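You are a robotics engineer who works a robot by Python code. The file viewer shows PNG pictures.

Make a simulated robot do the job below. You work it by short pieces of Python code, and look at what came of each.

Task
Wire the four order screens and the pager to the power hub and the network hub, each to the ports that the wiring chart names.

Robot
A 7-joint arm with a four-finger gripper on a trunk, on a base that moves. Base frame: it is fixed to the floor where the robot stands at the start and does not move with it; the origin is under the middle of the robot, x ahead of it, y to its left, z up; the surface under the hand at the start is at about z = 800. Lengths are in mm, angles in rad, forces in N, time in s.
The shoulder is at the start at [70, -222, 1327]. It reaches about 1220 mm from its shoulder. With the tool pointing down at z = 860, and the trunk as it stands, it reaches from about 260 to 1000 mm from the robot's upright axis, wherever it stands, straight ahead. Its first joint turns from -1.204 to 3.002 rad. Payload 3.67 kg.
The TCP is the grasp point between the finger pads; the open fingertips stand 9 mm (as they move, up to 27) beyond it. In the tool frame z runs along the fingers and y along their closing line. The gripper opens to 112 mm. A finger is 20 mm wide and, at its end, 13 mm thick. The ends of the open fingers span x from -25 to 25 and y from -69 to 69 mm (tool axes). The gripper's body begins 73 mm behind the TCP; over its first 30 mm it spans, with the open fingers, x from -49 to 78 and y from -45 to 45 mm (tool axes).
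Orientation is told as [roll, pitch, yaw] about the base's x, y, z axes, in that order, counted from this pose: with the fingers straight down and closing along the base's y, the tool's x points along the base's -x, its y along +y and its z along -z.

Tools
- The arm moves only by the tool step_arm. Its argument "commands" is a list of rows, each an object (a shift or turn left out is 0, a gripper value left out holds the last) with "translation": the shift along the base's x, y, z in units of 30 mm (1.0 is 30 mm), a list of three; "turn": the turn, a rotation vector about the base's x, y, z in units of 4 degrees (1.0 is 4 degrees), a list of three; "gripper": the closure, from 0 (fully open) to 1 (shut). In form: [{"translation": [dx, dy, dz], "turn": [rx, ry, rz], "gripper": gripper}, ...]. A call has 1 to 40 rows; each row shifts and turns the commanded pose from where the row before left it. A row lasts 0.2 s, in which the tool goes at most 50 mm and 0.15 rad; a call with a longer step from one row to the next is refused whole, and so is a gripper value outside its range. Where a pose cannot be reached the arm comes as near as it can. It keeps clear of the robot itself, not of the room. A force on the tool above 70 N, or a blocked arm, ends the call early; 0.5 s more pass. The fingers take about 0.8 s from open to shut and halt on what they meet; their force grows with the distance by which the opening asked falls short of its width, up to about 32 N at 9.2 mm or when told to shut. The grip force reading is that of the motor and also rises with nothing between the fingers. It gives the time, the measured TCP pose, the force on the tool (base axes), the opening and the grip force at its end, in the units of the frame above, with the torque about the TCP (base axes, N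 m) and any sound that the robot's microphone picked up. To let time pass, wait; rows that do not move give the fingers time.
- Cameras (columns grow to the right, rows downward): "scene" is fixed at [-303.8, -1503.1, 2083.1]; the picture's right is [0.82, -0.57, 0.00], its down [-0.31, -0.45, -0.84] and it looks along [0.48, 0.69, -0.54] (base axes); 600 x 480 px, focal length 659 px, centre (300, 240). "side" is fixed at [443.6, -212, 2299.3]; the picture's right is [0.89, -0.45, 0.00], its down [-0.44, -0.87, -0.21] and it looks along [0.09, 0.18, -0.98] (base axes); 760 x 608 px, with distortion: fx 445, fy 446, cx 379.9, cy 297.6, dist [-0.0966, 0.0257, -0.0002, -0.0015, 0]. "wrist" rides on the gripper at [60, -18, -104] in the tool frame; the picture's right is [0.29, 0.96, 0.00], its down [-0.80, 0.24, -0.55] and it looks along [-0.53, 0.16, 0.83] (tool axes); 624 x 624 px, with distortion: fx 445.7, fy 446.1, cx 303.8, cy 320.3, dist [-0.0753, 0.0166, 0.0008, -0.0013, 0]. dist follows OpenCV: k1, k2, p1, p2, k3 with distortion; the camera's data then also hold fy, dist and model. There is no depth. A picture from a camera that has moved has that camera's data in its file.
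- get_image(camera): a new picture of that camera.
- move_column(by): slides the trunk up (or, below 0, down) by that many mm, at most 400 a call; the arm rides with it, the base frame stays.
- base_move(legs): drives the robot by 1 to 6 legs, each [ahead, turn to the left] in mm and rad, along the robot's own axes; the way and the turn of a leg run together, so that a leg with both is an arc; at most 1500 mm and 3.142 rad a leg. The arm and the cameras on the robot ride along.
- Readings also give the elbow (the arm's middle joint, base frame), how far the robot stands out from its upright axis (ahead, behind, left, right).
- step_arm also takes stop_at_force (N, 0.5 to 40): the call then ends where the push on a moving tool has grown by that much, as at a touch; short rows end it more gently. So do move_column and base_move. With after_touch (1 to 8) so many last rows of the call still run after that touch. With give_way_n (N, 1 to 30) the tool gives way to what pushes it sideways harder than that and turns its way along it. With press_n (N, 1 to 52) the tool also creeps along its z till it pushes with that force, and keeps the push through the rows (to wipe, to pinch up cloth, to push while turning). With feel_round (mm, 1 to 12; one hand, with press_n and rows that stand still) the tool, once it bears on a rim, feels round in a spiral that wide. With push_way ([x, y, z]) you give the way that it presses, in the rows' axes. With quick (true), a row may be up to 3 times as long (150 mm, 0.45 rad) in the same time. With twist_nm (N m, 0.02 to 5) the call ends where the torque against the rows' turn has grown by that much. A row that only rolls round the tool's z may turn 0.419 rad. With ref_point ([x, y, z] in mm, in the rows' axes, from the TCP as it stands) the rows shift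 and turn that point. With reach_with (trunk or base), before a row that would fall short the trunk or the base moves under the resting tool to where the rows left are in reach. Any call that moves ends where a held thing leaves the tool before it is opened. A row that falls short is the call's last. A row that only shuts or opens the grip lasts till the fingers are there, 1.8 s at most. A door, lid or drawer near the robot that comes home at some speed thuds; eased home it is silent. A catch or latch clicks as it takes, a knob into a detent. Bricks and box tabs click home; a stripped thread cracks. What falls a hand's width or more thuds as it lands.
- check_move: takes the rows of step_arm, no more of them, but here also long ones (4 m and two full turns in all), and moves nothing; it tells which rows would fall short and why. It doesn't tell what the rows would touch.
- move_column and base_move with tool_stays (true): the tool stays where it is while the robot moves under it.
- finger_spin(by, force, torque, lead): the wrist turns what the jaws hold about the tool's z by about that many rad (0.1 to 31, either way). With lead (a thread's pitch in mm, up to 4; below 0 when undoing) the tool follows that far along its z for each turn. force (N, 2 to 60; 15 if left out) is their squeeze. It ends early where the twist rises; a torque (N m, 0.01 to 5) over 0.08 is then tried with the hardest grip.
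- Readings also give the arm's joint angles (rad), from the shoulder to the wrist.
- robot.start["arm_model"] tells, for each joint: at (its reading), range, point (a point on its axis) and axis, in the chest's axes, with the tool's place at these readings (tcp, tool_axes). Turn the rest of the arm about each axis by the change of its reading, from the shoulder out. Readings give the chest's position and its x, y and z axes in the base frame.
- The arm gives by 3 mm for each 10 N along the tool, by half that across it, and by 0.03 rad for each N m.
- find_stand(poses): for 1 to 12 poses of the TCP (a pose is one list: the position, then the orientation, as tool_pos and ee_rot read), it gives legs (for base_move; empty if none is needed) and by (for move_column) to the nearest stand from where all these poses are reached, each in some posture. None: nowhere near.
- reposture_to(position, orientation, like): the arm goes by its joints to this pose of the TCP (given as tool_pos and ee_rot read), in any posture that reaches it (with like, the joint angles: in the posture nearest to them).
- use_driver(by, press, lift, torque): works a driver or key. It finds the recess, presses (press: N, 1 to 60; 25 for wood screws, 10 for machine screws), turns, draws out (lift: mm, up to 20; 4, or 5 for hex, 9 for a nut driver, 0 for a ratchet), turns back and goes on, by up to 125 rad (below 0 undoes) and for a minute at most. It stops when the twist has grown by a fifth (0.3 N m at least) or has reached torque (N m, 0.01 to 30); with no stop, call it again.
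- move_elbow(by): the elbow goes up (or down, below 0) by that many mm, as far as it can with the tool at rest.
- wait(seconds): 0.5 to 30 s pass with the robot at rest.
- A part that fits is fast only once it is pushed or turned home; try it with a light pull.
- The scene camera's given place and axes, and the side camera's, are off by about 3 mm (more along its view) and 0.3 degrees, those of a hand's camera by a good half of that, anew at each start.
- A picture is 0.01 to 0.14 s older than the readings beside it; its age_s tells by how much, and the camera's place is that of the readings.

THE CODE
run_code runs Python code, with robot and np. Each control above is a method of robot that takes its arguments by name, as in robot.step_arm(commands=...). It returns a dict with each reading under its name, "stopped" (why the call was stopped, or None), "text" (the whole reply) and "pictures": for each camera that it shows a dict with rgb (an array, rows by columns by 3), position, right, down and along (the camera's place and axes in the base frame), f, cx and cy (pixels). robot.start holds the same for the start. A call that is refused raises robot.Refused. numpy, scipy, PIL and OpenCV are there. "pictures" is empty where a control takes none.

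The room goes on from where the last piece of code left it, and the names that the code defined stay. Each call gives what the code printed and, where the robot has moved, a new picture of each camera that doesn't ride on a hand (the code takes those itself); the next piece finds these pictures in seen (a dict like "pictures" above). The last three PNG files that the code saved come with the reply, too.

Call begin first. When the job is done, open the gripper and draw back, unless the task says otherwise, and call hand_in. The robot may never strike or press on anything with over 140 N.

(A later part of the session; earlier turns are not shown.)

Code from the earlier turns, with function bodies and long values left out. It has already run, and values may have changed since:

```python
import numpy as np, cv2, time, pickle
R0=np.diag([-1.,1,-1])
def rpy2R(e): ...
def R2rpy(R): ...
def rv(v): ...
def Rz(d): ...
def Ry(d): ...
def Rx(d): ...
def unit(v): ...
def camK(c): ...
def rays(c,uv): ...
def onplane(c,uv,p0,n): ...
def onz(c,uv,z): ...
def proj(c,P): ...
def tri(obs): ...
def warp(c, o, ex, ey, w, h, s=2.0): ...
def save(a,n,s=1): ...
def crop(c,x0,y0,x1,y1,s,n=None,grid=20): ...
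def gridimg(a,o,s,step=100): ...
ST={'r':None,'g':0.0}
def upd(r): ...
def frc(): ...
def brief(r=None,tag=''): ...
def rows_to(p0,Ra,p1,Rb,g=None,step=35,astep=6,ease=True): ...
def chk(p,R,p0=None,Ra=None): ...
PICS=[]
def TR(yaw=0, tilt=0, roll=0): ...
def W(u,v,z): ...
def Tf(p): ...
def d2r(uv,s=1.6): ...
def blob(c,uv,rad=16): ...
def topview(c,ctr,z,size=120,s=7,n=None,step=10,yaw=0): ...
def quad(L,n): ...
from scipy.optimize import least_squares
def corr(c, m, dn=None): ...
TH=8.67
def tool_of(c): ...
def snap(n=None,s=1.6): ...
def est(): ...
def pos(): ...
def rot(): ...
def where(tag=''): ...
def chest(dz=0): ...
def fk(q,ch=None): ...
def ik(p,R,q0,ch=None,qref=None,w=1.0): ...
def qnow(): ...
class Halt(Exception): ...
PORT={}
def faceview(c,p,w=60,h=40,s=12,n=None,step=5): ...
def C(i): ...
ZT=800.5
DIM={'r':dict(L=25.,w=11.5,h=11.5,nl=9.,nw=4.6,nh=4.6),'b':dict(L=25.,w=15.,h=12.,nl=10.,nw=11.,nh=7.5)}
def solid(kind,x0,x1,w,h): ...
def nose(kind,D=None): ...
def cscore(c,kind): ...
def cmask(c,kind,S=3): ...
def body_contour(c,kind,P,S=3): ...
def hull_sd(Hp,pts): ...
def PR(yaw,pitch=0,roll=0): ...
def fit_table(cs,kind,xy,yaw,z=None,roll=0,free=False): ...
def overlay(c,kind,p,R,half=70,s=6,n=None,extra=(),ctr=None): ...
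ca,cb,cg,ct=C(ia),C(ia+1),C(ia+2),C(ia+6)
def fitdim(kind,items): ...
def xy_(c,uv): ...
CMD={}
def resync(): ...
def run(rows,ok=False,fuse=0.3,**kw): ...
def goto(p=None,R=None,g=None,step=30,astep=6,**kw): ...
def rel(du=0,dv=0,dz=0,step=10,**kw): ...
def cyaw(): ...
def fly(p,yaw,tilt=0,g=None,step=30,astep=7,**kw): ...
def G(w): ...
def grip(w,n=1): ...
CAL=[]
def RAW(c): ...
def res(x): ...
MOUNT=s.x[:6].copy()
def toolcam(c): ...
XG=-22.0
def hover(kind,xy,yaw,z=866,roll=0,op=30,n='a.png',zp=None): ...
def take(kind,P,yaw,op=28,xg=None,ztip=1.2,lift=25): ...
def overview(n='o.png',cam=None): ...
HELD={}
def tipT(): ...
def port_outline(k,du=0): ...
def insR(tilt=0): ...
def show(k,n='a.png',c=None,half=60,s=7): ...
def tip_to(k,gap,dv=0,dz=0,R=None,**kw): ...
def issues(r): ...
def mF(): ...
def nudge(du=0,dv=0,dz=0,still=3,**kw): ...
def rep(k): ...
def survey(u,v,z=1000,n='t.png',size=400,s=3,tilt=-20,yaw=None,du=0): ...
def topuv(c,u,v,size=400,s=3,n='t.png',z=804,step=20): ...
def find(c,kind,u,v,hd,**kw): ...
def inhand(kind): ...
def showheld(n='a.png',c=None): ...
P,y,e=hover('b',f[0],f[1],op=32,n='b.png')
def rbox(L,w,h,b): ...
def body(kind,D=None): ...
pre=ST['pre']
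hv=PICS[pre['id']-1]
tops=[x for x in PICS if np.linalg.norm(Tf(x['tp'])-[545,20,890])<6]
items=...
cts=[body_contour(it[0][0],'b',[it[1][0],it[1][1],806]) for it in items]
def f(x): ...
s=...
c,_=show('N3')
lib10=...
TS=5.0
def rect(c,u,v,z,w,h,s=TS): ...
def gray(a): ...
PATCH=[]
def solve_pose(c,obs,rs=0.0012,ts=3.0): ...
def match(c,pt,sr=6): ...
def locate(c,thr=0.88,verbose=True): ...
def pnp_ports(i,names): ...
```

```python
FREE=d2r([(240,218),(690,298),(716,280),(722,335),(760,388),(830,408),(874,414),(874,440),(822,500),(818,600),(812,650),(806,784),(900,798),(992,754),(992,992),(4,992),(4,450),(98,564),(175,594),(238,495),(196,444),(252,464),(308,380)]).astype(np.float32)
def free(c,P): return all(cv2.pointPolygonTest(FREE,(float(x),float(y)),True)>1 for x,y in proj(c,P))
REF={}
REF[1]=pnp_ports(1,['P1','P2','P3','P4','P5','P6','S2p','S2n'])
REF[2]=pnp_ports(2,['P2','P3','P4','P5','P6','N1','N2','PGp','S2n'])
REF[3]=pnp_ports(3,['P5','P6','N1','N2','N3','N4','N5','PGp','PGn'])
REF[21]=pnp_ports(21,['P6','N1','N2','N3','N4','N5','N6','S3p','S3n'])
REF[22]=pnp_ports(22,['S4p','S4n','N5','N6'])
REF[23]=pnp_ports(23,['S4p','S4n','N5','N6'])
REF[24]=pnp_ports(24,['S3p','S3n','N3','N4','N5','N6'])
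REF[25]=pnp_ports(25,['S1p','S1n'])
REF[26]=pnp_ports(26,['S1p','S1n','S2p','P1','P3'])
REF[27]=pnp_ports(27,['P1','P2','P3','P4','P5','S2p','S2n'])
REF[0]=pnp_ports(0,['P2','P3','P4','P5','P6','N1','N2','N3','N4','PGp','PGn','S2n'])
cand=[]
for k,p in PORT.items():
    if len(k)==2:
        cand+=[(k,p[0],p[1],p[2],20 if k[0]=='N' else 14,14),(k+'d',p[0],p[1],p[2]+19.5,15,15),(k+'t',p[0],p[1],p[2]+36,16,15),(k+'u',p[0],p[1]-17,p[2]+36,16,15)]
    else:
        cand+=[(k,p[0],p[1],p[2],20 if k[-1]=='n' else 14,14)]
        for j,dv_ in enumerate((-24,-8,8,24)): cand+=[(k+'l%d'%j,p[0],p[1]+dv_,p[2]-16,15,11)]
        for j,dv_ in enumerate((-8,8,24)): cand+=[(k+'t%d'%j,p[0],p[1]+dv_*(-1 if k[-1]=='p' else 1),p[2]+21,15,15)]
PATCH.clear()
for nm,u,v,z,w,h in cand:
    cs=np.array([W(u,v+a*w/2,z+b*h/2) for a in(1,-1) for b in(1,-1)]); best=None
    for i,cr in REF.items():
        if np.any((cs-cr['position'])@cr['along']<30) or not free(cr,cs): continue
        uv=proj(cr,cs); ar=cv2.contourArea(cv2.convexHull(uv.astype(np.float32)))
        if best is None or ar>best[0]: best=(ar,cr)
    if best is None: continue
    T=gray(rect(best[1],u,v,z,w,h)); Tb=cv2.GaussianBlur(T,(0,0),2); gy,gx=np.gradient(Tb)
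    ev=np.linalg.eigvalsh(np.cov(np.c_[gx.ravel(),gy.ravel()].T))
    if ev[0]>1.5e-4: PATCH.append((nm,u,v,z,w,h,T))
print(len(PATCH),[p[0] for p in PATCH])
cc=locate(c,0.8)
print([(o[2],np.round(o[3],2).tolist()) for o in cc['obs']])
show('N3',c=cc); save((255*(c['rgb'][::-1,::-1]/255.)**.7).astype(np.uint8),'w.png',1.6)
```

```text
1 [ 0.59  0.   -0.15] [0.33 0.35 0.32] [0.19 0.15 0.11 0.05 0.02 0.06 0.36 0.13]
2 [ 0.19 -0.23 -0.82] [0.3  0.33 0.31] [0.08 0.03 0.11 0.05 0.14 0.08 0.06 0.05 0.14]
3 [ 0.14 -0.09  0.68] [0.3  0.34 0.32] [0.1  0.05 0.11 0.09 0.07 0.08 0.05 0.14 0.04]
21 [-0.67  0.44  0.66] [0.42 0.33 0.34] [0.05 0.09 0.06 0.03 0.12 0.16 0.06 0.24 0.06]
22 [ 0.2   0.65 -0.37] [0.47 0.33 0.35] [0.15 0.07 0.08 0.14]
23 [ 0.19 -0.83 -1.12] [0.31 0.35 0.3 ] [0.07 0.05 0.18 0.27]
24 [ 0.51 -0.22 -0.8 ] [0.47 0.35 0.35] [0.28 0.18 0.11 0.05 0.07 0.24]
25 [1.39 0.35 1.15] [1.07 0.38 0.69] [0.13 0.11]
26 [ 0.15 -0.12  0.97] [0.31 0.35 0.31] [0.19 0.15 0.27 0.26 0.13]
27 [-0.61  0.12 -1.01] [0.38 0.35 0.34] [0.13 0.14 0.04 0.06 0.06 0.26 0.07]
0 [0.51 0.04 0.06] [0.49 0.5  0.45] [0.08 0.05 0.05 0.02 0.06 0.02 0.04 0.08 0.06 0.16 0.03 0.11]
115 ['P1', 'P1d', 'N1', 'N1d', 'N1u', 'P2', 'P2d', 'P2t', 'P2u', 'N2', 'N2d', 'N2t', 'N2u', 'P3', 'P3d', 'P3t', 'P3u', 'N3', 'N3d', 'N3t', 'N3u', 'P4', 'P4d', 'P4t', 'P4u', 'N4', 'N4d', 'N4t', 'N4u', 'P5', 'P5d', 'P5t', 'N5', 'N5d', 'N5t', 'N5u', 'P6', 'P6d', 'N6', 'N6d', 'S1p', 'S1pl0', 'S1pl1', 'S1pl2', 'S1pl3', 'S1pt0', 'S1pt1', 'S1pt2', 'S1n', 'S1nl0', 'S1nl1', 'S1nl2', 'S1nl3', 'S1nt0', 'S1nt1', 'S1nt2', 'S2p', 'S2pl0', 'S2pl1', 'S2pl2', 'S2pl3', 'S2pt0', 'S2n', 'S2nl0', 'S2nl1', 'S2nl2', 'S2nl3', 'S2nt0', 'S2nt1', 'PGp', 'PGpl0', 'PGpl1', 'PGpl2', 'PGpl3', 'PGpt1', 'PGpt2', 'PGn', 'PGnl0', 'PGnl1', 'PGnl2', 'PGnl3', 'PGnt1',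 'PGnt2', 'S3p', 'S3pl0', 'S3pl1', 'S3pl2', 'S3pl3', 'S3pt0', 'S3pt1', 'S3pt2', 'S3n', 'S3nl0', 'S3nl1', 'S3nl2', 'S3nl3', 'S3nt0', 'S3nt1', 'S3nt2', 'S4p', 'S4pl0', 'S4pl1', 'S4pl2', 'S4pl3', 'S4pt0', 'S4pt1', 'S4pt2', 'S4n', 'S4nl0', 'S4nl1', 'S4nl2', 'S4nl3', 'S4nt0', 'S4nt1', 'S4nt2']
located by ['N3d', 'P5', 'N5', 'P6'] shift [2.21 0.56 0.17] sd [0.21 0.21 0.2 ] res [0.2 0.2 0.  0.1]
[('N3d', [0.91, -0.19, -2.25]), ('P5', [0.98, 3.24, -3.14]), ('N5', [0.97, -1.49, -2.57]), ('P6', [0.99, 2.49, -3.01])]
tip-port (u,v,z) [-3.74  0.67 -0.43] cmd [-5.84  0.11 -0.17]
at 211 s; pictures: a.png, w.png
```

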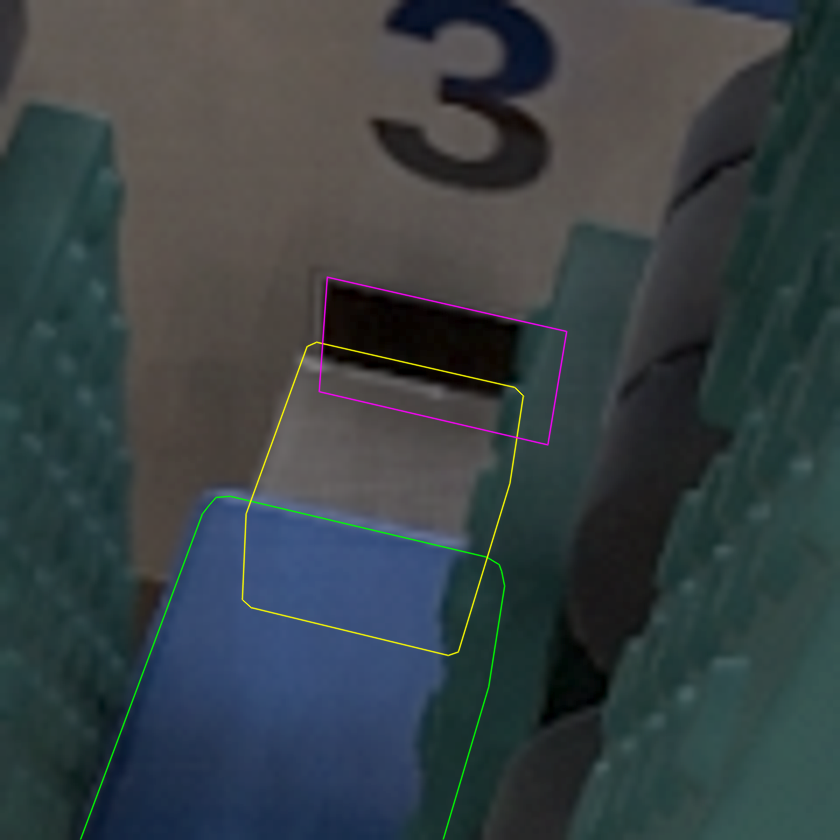

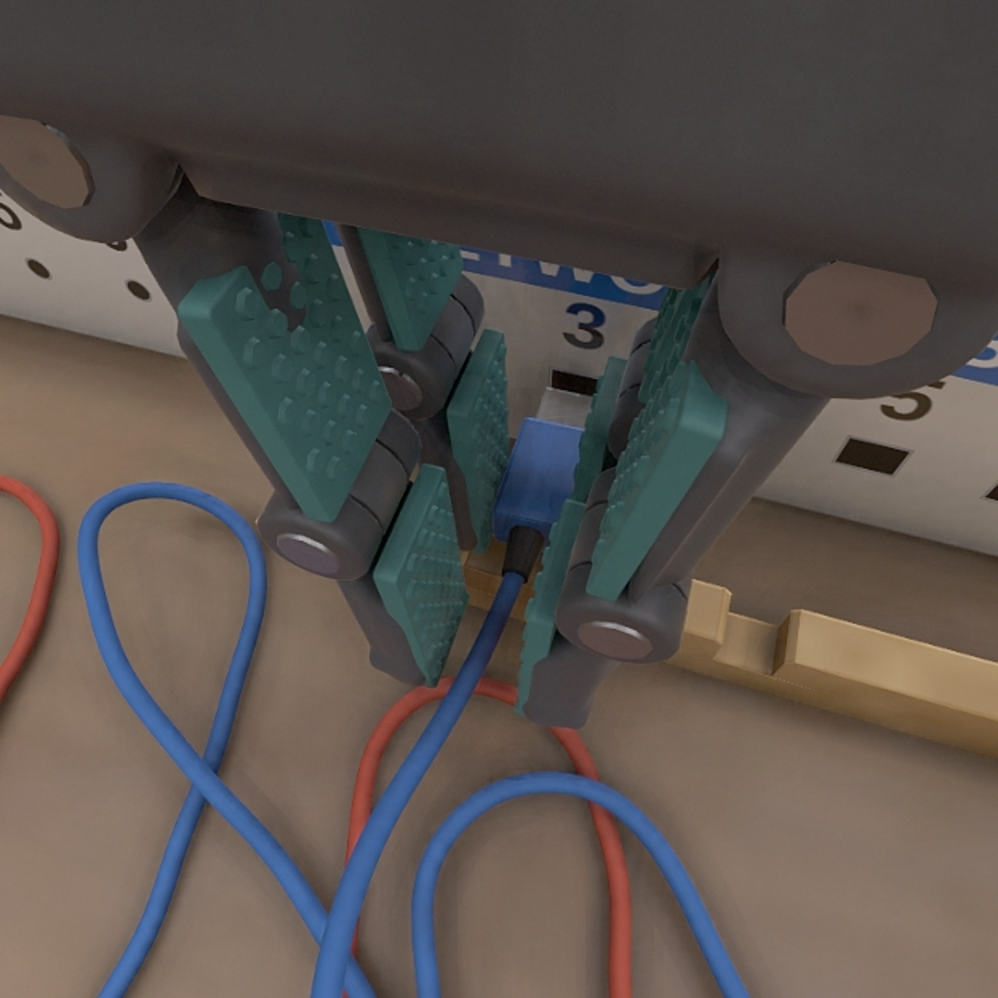

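```python
lib11=r'''
INS={}
def tiperr(k,cc): return Tf(cc['tp']+cc['tR']@tipT())-PORT[k]
def cmd_tip(k): return Tf(CMD['p']+CMD['R']@tipT())-PORT[k]+INS['bias']
def setbias(k,cc):
    INS['bias']=np.zeros(3); INS['bias']=tiperr(k,cc)-cmd_tip(k)
def push(k,fmax=19,block=7,step=1.5):
    nl=DIM[HELD['k']]['nl']; INS['snap']=False
    for i in range(22):
        t=cmd_tip(k)
        du=max(step,-t[0]-1.0)
        F=mF()
        dv=np.clip(F[1]*0.15,-.5,.5) if abs(F[1])>2 else 0; dz=np.clip(F[2]*0.15,-.5,.5) if abs(F[2])>2.5 else 0
        r=nudge(du,dv,dz,still=2); F=mF(); t=cmd_tip(k); d=t[0]+F[0]/2.6
        if 'heard' in r['text']: INS['snap']=True
        print('  cmd',t.round(1),'depth~',round(d,1),'F',F.round(1),'w',r['gripper_width'])
        if -F[0]>block and d<1.2 and not INS['snap']: print('BLOCKED at the face'); return False
        if -F[0]>fmax or d>nl+4 or np.hypot(F[1],F[2])>12: break
    return INS['snap']
def test_release(k,op=None):
    nudge(mF()[0]/2.6,still=2); nudge(mF()[0]/2.6-1.5,still=3); F=mF()
    if F[0]<2.2: nudge(-0.8,still=3); F=mF()
    cc=locate(snap(),0.8,False)
    print('pull test F',F.round(1),'tip',None if cc is None else tiperr(k,cc).round(1))
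    ok=F[0]>2.0
    nudge(F[0]/2.6,F[1]*.2,F[2]*.2,still=2)
    if not ok: print('NOT HOLDING?'); return False
    grip(op or DIM[HELD['k']]['w']+6.5)
    rel(-4,0,0,stop_at_force=5); rel(-12,0,32,step=8,stop_at_force=5); where('released'); return True
'''
open('lib11.py','w').write(lib11); exec(lib11)
setbias('N3',cc); nudge(0,-0.9,0.3,still=2)
ok=push('N3'); print(ok)
c=snap(); cc=locate(c,0.8); show('N3',c=cc);
```

```text
cmd [-1.  -0.2 -0.1] depth~ -1.0 F [-0.1  0.1  0. ] w 16.6
  cmd [ 0.5 -0.2 -0.1] depth~ 0.7 F [0.5 0.  0.3] w 16.6
  cmd [ 2.  -0.2 -0.1] depth~ 1.6 F [-1.   0.4  0.9] w 16.6
  cmd [ 3.5 -0.2 -0.1] depth~ 2.6 F [-2.4 -1.1  1.6] w 16.6
  cmd [ 5.  -0.2 -0.1] depth~ 3.8 F [-3.2 -1.1  1. ] w 16.6
  cmd [ 6.5 -0.2 -0.1] depth~ 5.2 F [-3.4  0.5  1. ] w 16.6
  cmd [ 8.  -0.2 -0.1] depth~ 6.7 F [-3.4  1.1 -1.1] w 16.6
  cmd [ 9.5 -0.2 -0.1] depth~ 7.1 F [-6.3 -0.6  0.4] w 16.6
  cmd [11.  -0.2 -0.1] depth~ 7.5 F [-9.  -1.5  1.9] w 16.6
  cmd [12.5 -0.2 -0.1] depth~ 9.6 F [-7.4 -0.   0.8] w 16.6
  >> ['heard: snap']
  cmd [14.  -0.2 -0.1] depth~ 11.1 F [-7.4  2.   0.6] w 16.6
  cmd [15.5  0.1 -0.1] depth~ 11.7 F [-9.8  0.3  1.1] w 16.6
  cmd [17.   0.1 -0.1] depth~ 11.7 F [-13.8  -0.    1.3] w 16.0
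  cmd [18.5  0.1 -0.1] depth~ 11.0 F [-19.6  -1.3   2.6] w 16.0
True
located by ['N1u', 'N3d', 'N3t', 'N5', 'N5d', 'P6', 'P6d'] shift [ 0.31 -0.84 -0.21] sd [0.19 0.2  0.16] res [0.3 0.3 0.1 0.3 1.  0.8 0. ]
tip-port (u,v,z) [12.   -0.29  0.36] cmd [16.4  -0.49  0.13]
at 222 s; pictures: scene, side, a.png
```

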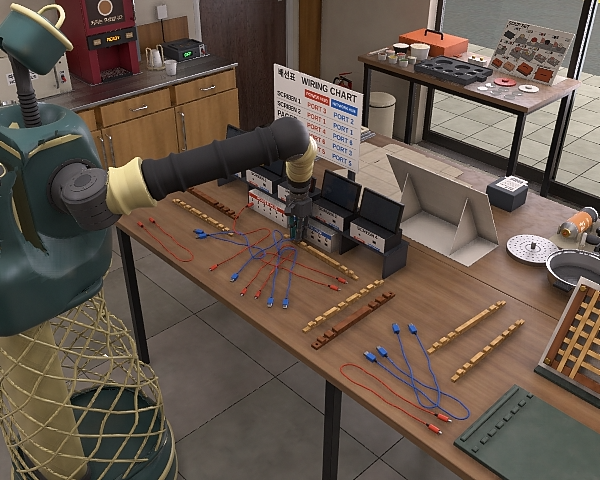

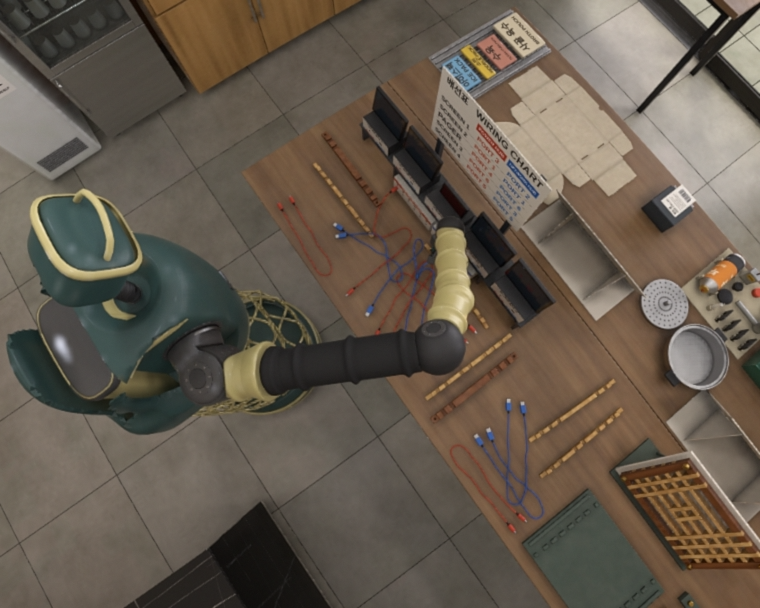

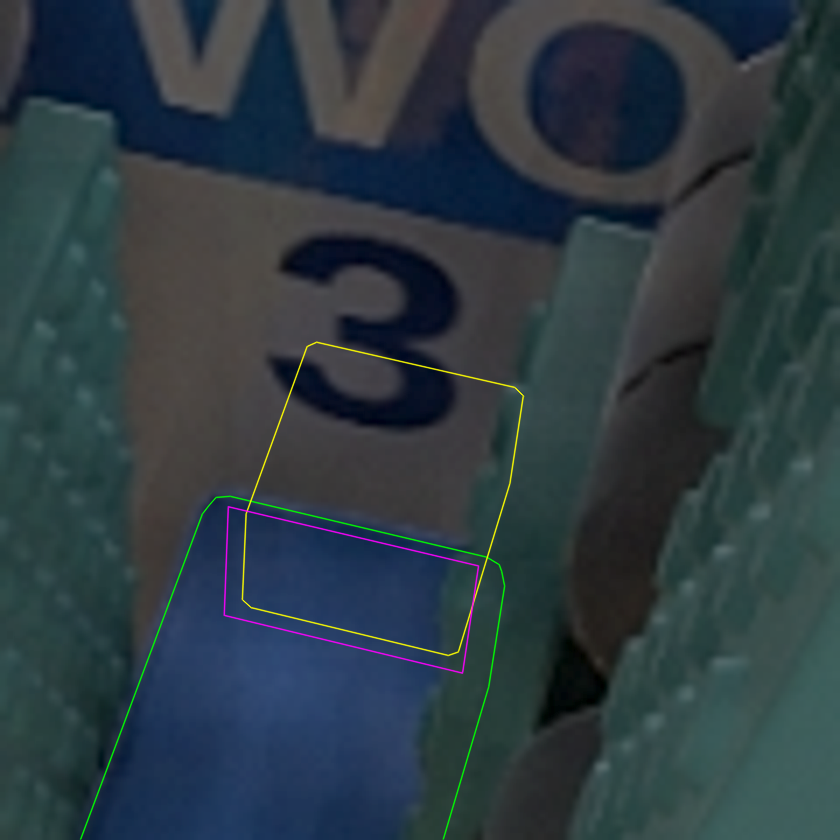

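```python
test_release('N3')
fly(W(770,-10,900),TH,10,g=G(70)); c=snap('w.png')
c=survey(660,20,1060,size=460,s=3,tilt=-15); where()
```

```text
pull test F [ 7.1  0.9 -0.7] tip [11.9 -0.3  0.5]
released t 228.1 uvz [816.9 -20.2 882.1] rpy [-0.1 -0.2 -0.1] F [0.4 0.1 0.5] T [-0.02  0.02  0.01] w 21.8 ff 0.1 j [1.96, 0.61, 0.67, 1.69, -1.27, -0.9, 0.86] 
 t 231.4 uvz [ 661.    18.8 1058.7] rpy [-0.1 14.8 -0.3] F [-0.8 -0.3 -0.4] T [0.02 0.01 0.  ] w 112.1 ff 0.0 j [2.25, 0.69, 0.72, 1.99, -0.97, -1.21, 0.91]
at 231 s; pictures: scene, side, w.png, t.png
```

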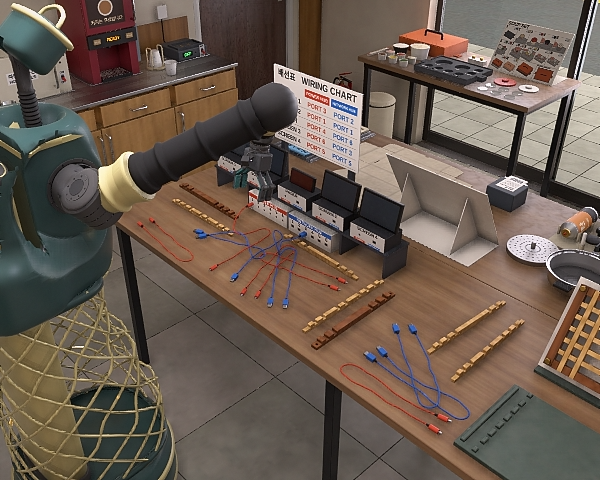

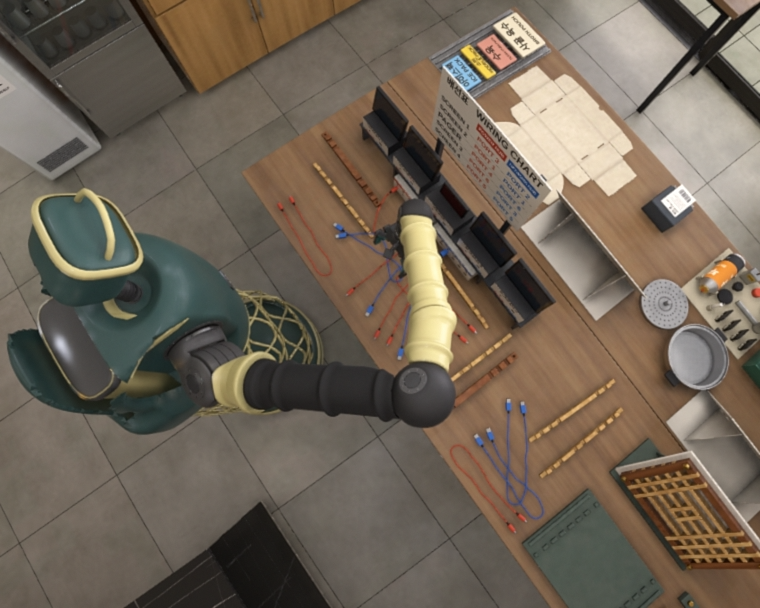

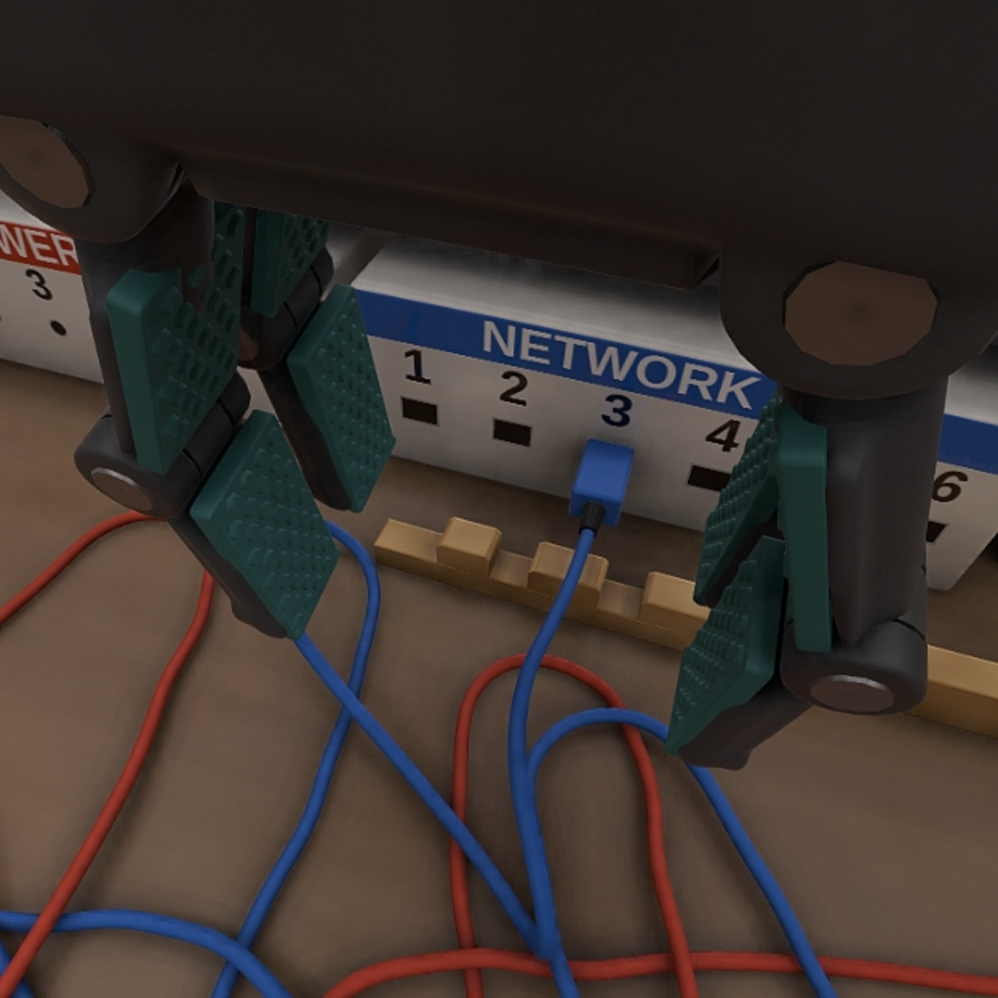

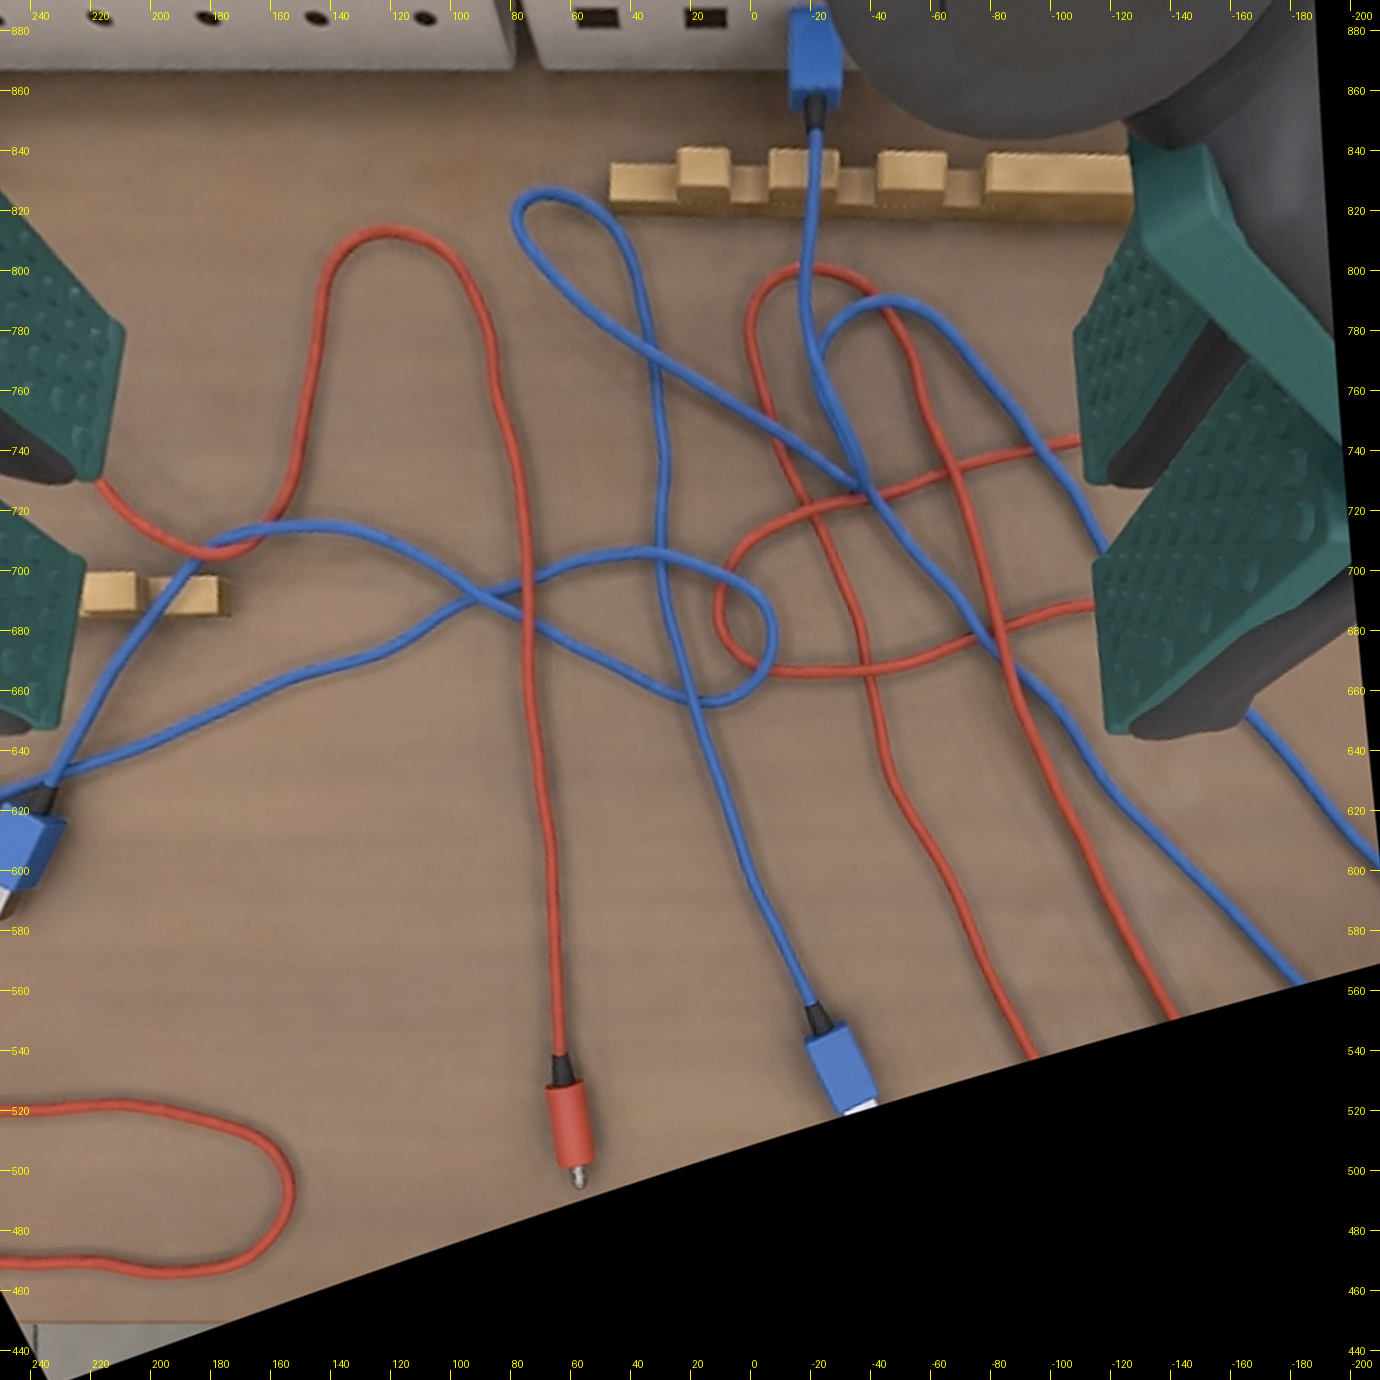

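```python
lib12=r'''
def test_release(k,op=None):
    F=mF(); nudge(F[0]/3.3,still=2); F=mF(); nudge(F[0]/3.3-1.0,still=3); F=mF()
    for i in range(2):
        if F[0]<2.5: nudge(-0.7,still=3); F=mF()
    cc=locate(snap(),0.8,False)
    print('pull test F',F.round(1),'tip',None if cc is None else tiperr(k,cc).round(1))
    ok=F[0]>2.0
    nudge(F[0]/3.3,F[1]*.2,F[2]*.2,still=2)
    if not ok: raise Halt('NOT HOLDING?')
    grip(op or (22 if HELD['k']=='b' else 19.5))
    rel(-4,0,0,stop_at_force=5); rel(-12,0,32,step=8,stop_at_force=5); where('released'); return True
def pick(c,kind,u,v,hd,op=None,n='b.png'):
    op=op or (30 if kind=='b' else 27)
    f=find(c,kind,u,v,hd)
    if pos()[2]<890: rel(dz=890-pos()[2])
    p=f[0]+Rz(f[1])@[XG,0,0]
    fly([p[0],p[1],900],f[1],g=G(op+12))
    P,y,e=hover(kind,f[0],f[1],op=op,n=None)
    if e>2 or np.linalg.norm(P[:2]-f[0][:2])>8: raise Halt('poor fit')
    take(kind,P,y,op=op); inhand(kind); showheld(n)
def approach(k,gap=6,n='a.png',dz0=25):
    tip_to(k,gap+4,0,dz0,step=15,stop_at_force=5)
    tip_to(k,gap,step=8,stop_at_force=4); where()
    c=snap(); cc=locate(c,0.8); setbias(k,cc); show(k,n,c=cc); return cc
def align(k,dv=0,dz=0):
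    t=cmd_tip(k); nudge(0,-t[1]+dv,-t[2]+dz,still=1)
def wview(n='w.png',c=None):
    c=c or snap(); save((255*(c['rgb'][::-1,::-1]/255.)**.75).astype(np.uint8),n,1.6); return c
'''
open('lib12.py','w').write(lib12); exec(lib12)
pick(c,'r',515,60,183)
fly(W(560,150,960),160); where()
fly(W(640,440,1020),70); where()
overview()
```

```text
found uv [516.9  59.5 806.8] heading 189.0 rms 0.35
plug [499.8  137.61 806.8 ] yaw 197.4 rms 0.71
shut t 242.9 uvz [537.1  64.1 828.7] rpy [  -0.2   -0.2 -171.4] F [-0.4  1.   0. ] T [-0.03 -0.02  0.02] w 12.9 ff 31.7 j [1.89, 0.64, 0.66, 2.29, -1.87, -0.87, -1.63] 
lifted t 244.3 uvz [535.9  64.4 853.6] rpy [  -0.1   -0.2 -171.4] F [-0.5 -0.1 -0.1] T [ 0.03 -0.    0.  ] w 12.9 ff 31.5 j [1.94, 0.66, 0.67, 2.32, -1.82, -0.89, -1.65] 
in tool before shutting [-21.05   0.92  21.25] dyaw 0.1 rms 1.47
 t 246.9 uvz [559.2 149.1 960.7] rpy [ -0.2  -0.  151.5] F [ 0.3 -0.7  0. ] T [ 0.02 -0.    0.01] w 12.9 ff 31.4 j [2.04, 0.56, 0.88, 2.29, -1.53, -1.0, -1.04] 
 t 250.4 uvz [ 640.2  440.9 1020.3] rpy [-0.1 -0.  61.6] F [ 0.2 -1.  -0.8] T [0.03 0.02 0.01] w 12.9 ff 31.6 j [2.04, 0.01, 1.05, 1.75, -1.13, -1.03, 0.44]
at 250 s; pictures: scene, side, b.png, o.png
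```

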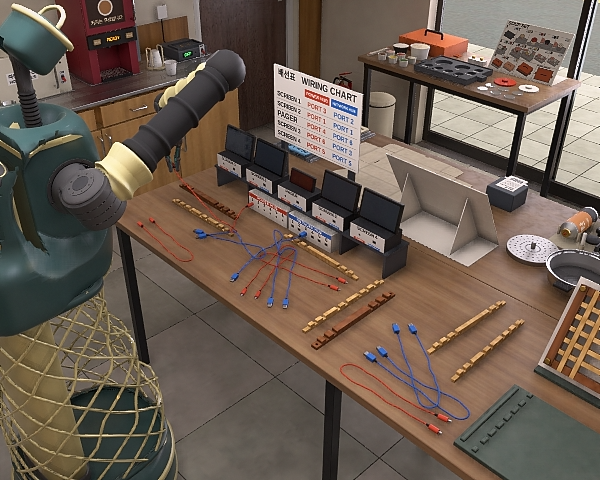

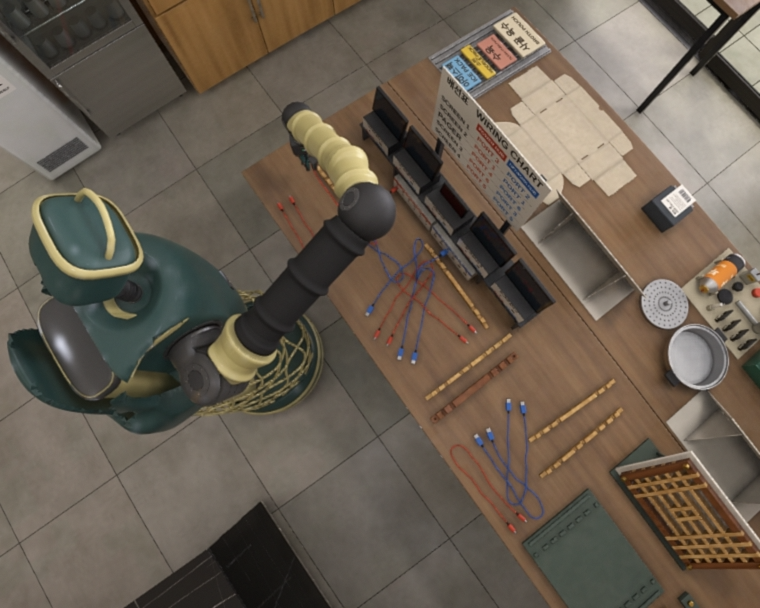

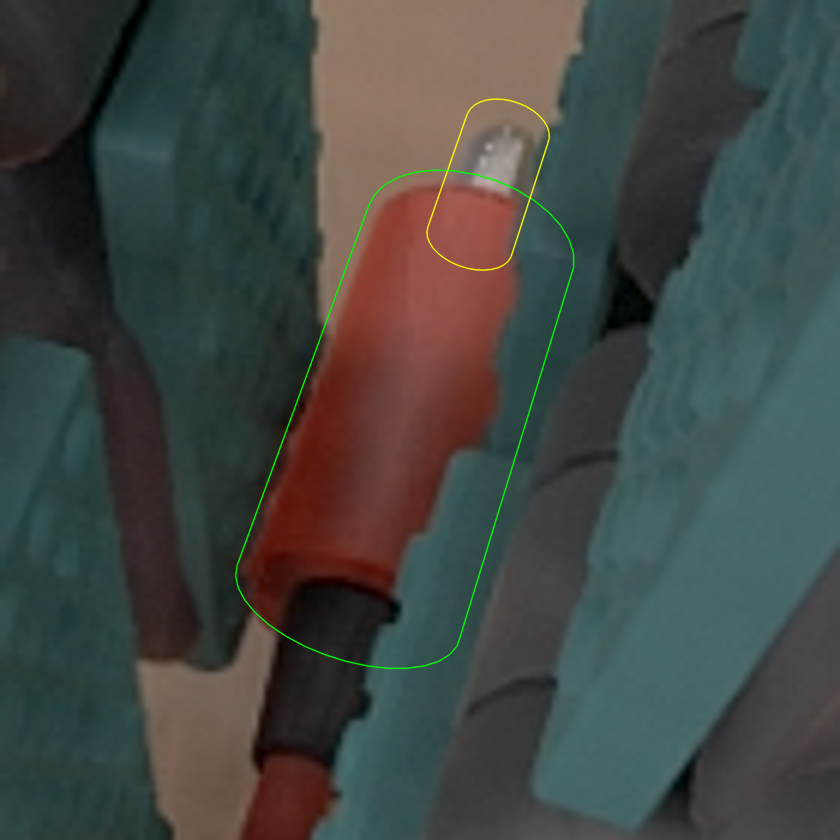

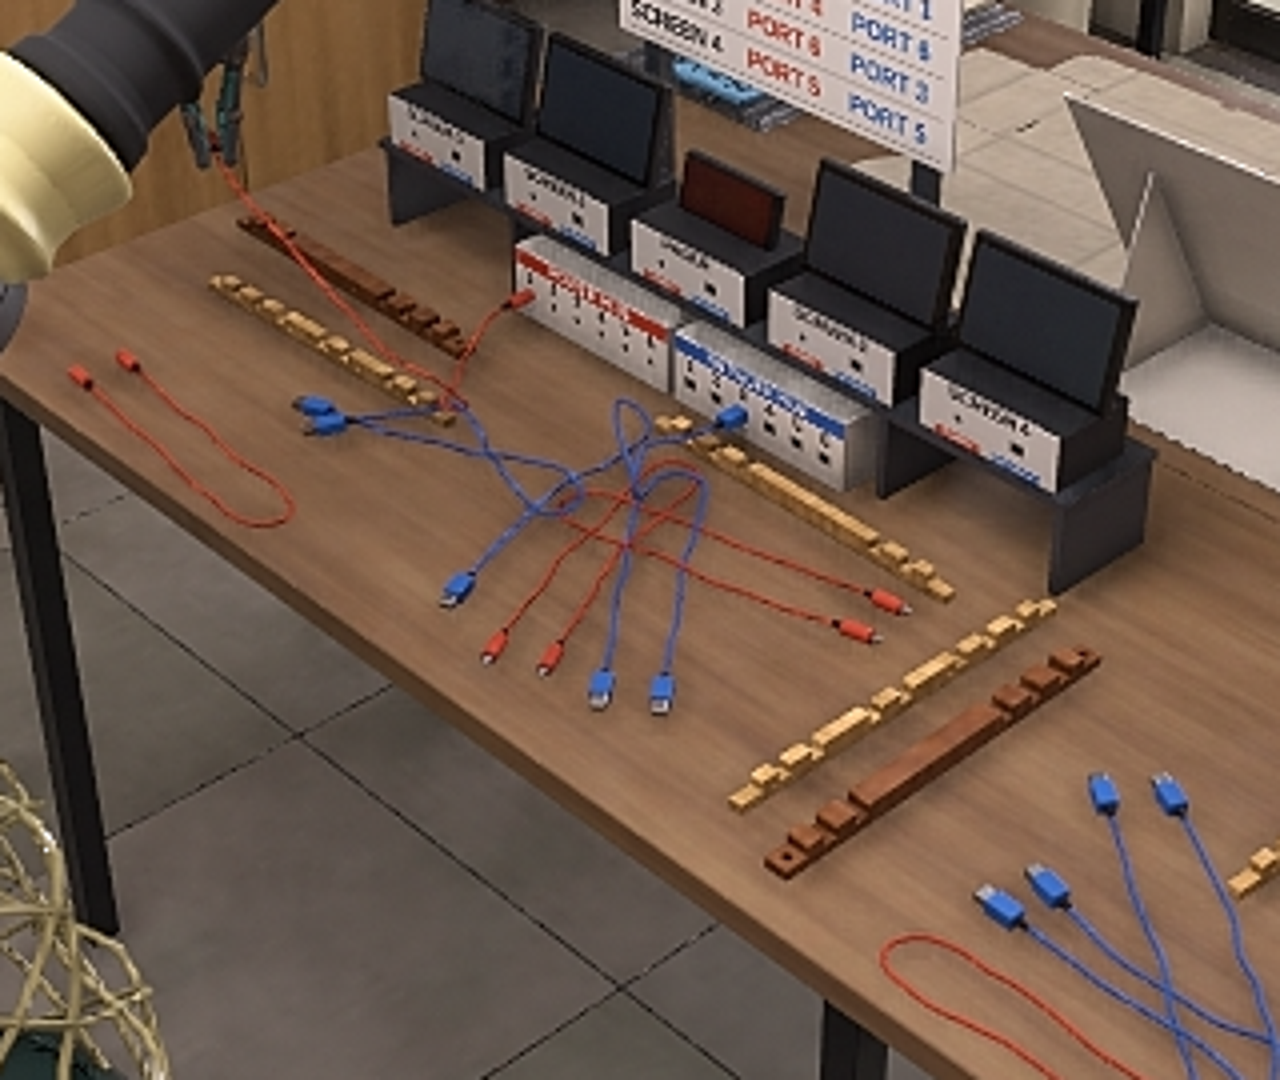

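```python
lib13=r'''
def fit_held(c,kind,p0,pitch0=0,sz=0.7,sp=3.0):
    tc=toolcam(c); p0=np.array(p0,float)
    ct=body_contour(tc,kind,p0); B=body(kind)
    # drop the side that the near pad hides
    a=proj(tc,p0+[14,0,-5])[0]; b=proj(tc,p0+[-14,0,-5])[0]; d=unit(b-a); n=np.array([-d[1],d[0]])
    if (proj(tc,p0+[0,5,-5])[0]-a)@n<0: n=-n
    sc=c['f']/150
    ct=ct[((ct-a)@n)>-1.2*sc]
    def pose(x): return x[:3],R0@PR(x[4],x[3],0)
    def f(x):
        p,R=pose(x)
        return np.r_[(hull_sd(proj(tc,B@R.T+p),ct)+0.17+BIASPX[kind])*np.sqrt(20/len(ct))/0.5,(x[2]-p0[2])/sz,(x[3]-pitch0)/sp,x[4]/1.0,(x[1]-0.4)/1.0]
    s=least_squares(f,np.r_[p0,pitch0,0],loss='soft_l1',f_scale=0.7)
    p,R=pose(s.x); return p,R,s.x[3],s.x[4],np.sqrt(np.mean(s.fun[:-4]**2)*len(ct)/20)*.5
BIASPX={'r':0.0,'b':0.0}
'''
open('lib13.py','w').write(lib13); exec(lib13)
reds=[x for x in PICS if 12.3<x['w']<13.0 and x['id']>28]; blues=[x for x in PICS if 15.95<x['w']<16.7]
for x in reds[:4]+reds[-3:]:
    for sz in (0.7,10):
        f=fit_held(x,'r',[-22,.4,22.3],sz=sz); print(x['id'],sz,f[0],np.round(f[2:],2))
for x in blues[:5]:
    for sz in (0.7,10):
        f=fit_held(x,'b',[-22,.4,23.3],sz=sz); print(x['id'],sz,f[0],np.round(f[2:],2))
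for x in reds[2:8]:
    cc=locate(x,0.8,False) if abs(Tf(x['tp'])[0]-825)<15 else None
    if cc: print(x['id'],'port in tool',(W(*PORT['P1'])-cc['tp'])@cc['tR'],cc['sd'])
```

```text
37 0.7 [-23.66   0.32  23.37] [-7.41  2.08  0.49]
37 10 [-28.91   1.81  31.26] [1.88 0.28 0.29]
38 0.7 [-23.73   0.5   23.41] [-8.    1.63  1.06]
38 10 [-28.61   1.91  30.8 ] [ 0.63 -0.07  0.85]
39 0.7 [-23.76   0.5   23.48] [-7.83  1.65  1.08]
39 10 [-28.69   1.92  30.93] [ 1.01 -0.09  0.86]
40 0.7 [-61.86   5.95  -7.14] [43.92  0.17  4.58]
40 10 [-49.05   5.61   4.31] [50.1   0.58  6.56]
43 0.7 [-23.44   0.09  22.85] [-6.42  2.25  0.46]
43 10 [-27.42   1.21  28.78] [0.68 0.83 0.37]
63 0.7 [-22.41   0.21  22.8 ] [-10.82   1.03   0.46]
63 10 [-28.02   1.83  31.41] [-1.52 -0.87  0.34]
64 0.7 [-20.79  -1.42  22.42] [3.63 6.54 3.27]
64 10 [-30.98   0.55  35.23] [0.37 9.88 2.99]
53 0.7 [-23.88   0.68  23.52] [-3.9  -0.43  0.3 ]
53 10 [-24.83   1.01  25.09] [-1.36 -0.82  0.29]
54 0.7 [-23.75   0.79  23.27] [-4.51 -0.73  0.51]
54 10 [-23.21   0.6   22.37] [-5.93 -0.53  0.5 ]
55 0.7 [-23.42   1.2   23.09] [-6.34 -0.89  0.67]
55 10 [-20.51   0.25  18.38] [-12.21  -0.19   0.61]
56 0.7 [-24.22   0.79  23.61] [-5.95  1.21  0.46]
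56 10 [-26.51   1.57  27.4 ] [0.58 0.29 0.43]
57 0.7 [-24.07   0.85  23.43] [-5.56  0.19  0.44]
57 10 [-25.35   1.28  25.53] [-2.19 -0.25  0.44]
41 port in tool [-50.12   0.61  21.28] [0.33 0.22 0.33]
42 port in tool [-40.48   0.53  22.34] [0.27 0.21 0.27]
43 port in tool [-35.28   0.52  22.44] [0.26 0.2  0.27]
at 250 s; pictures: none, as the robot has not moved
```

```python
def calib(c,kind,z):
    tc=toolcam(c); p0=np.array([-22.5,.5,z]); ct=body_contour(tc,kind,p0)
    a=proj(tc,p0+[14,0,-5])[0]; b=proj(tc,p0+[-14,0,-5])[0]; d=unit(b-a); n=np.array([-d[1],d[0]])
    if (proj(tc,p0+[0,5,-5])[0]-a)@n<0: n=-n
    ct=ct[((ct-a)@n)>-3.5]
    def f(x):
        D=dict(L=x[1],w=x[2],h=x[2] if kind=='r' else x[3],b=1.2)
        return np.r_[(hull_sd(proj(tc,body(kind,D)@R0.T+[x[0],.5,z]),ct)+.17),(x[3]-11.3)/.3]
    s=least_squares(f,[-22.5,25,DIM[kind]['w'],11.3],loss='soft_l1',f_scale=.4); print(c['id'],s.x,np.std(s.fun))
for i in (37,38,39): calib(PICS[i],'r',22.4)
for i in (53,54,55): calib(PICS[i],'b',23.8)
for i in (55,56,57):
    cc=locate(PICS[i],0.8,False); print(i,'port in tool',(W(*PORT['N3'])-cc['tp'])@cc['tR'],cc['sd'])
```

```text
37 [-23.19  23.94  11.85  11.3 ] 0.37267946778521094
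38 [-23.12  23.73  12.22  11.3 ] 0.8373337496585032
39 [-23.15  23.67  12.18  11.3 ] 1.1116626856869047
53 [-24.01  25.58  16.31  10.5 ] 0.4830849797028647
54 [-23.98  25.13  16.7   11.26] 0.6761823552692938
55 [-23.71  24.79  17.76  11.36] 0.8532422524623047
55 port in tool [-109.01  -19.71   62.64] [0.41 0.31 0.39]
56 port in tool [-51.63  -0.28  23.09] [0.21 0.21 0.2 ]
57 port in tool [-35.9    0.64  24.03] [0.19 0.2  0.16]
at 250 s; pictures: none, as the robot has not moved
```

```python
DIM['r'].update(L=24.,w=12.,h=12.,nl=9.); DIM['b'].update(L=25.,w=16.,h=11.,nl=11.,b=1.2); ZT=800.0
lib14=r'''
def take(kind,P,yaw,op=28,xg=None,ztip=1.6,lift=25):
    xg=XG if xg is None else xg
    p=np.r_[P[0],P[1],850+P[2]-806]+Rz(yaw)@[xg,0,0]
    fly(p,yaw,0,g=G(op),step=15)
    z=P[2]-DIM[kind]['h']/2+27+ztip
    r=run(rows_to(CMD['p'],CMD['R'],np.r_[p[:2],z],CMD['R'],step=5),stop_at_force=4,ok=True)
    if r['stopped']:
        where('touched')
        if pos()[2]>z+3.5: rel(dz=20); raise Halt('touched high')
        rel(dz=1.5)
    ST['pre']=snap()
    run([{'gripper':G(DIM[kind]['w']+3)},{'gripper':1.0},{}],fuse=0); where('shut')
    ST['post']=snap(); HELD.update(k=kind,z0=CMD['p'][2]-P[2],p=np.array([xg,.4,CMD['p'][2]-P[2]]),R=R0.copy())
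    if lift: rel(dz=lift,fuse=.3)
def inhand(kind=None,c=None):
    kind=HELD['k']; c=c or snap()
    f=fit_held(c,kind,[HELD['p'][0],.4,HELD['z0']],sz=0.6,sp=2.0); print('held',f[0],'pitch,yaw,rms',np.round(f[2:],2))
    if f[4]<1.5 and abs(f[3])<3: HELD.update(p=f[0],R=R0@PR(0,f[2] if abs(f[2])>2.5 else 0,0))
    else: print('(fit not used)')
    return c
'''
open('lib14.py','w').write(lib14); exec(lib14)
HELD['z0']=22.6; inhand(c=PICS[63])
fly(W(780,310,975),TH); where(); c=inhand(); showheld('b.png',c)
cc=approach('S2p',dz0=5); overview()
```

```text
held [-22.34   0.49  22.77] pitch,yaw,rms [-1.8  -0.79  0.35]
 t 253.0 uvz [780.1 308.3 973.6] rpy [-0.3  0.  -0.1] F [ 0.  -0.6  0.2] T [ 0.01 -0.01 -0.03] w 12.9 ff 31.2 j [2.04, 0.12, 0.8, 1.61, -1.01, -0.93, 1.15] 
held [-22.07  -1.24  22.65] pitch,yaw,rms [-0.36 11.12  4.02]
(fit not used)
 t 256.9 uvz [840.6 288.8 941.6] rpy [ 0.4 -0.   0. ] F [-0.3  0.  -0.2] T [ 0.01 -0.01  0.02] w 12.9 ff 31.5 j [1.95, 0.13, 0.79, 1.46, -1.01, -0.95, 1.03] 
located by ['P2', 'P2d', 'P2t', 'P2u', 'P3', 'P3d', 'P3t', 'P3u', 'P4', 'P4d', 'S1pl0', 'S1n', 'S1nl2', 'S1nl3', 'S2p', 'S2pt0', 'S2n', 'S2nl0', 'S2nl1', 'S2nl2'] shift [ 0.46 -0.99 -0.53] sd [0.19 0.17 0.12] res [0.4 0.2 0.1 0.1 0.6 0.2 0.1 0.2 0.4 0.2 0.1 0.5 0.2 0.1 0.8 0.3 0.4 0.2 0.2 0.2]
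tip-port (u,v,z) [-5.21  0.51 -1.05] cmd [-5.89  0.42 -0.18]
at 257 s; pictures: scene, side, b.png, a.png, o.png
```

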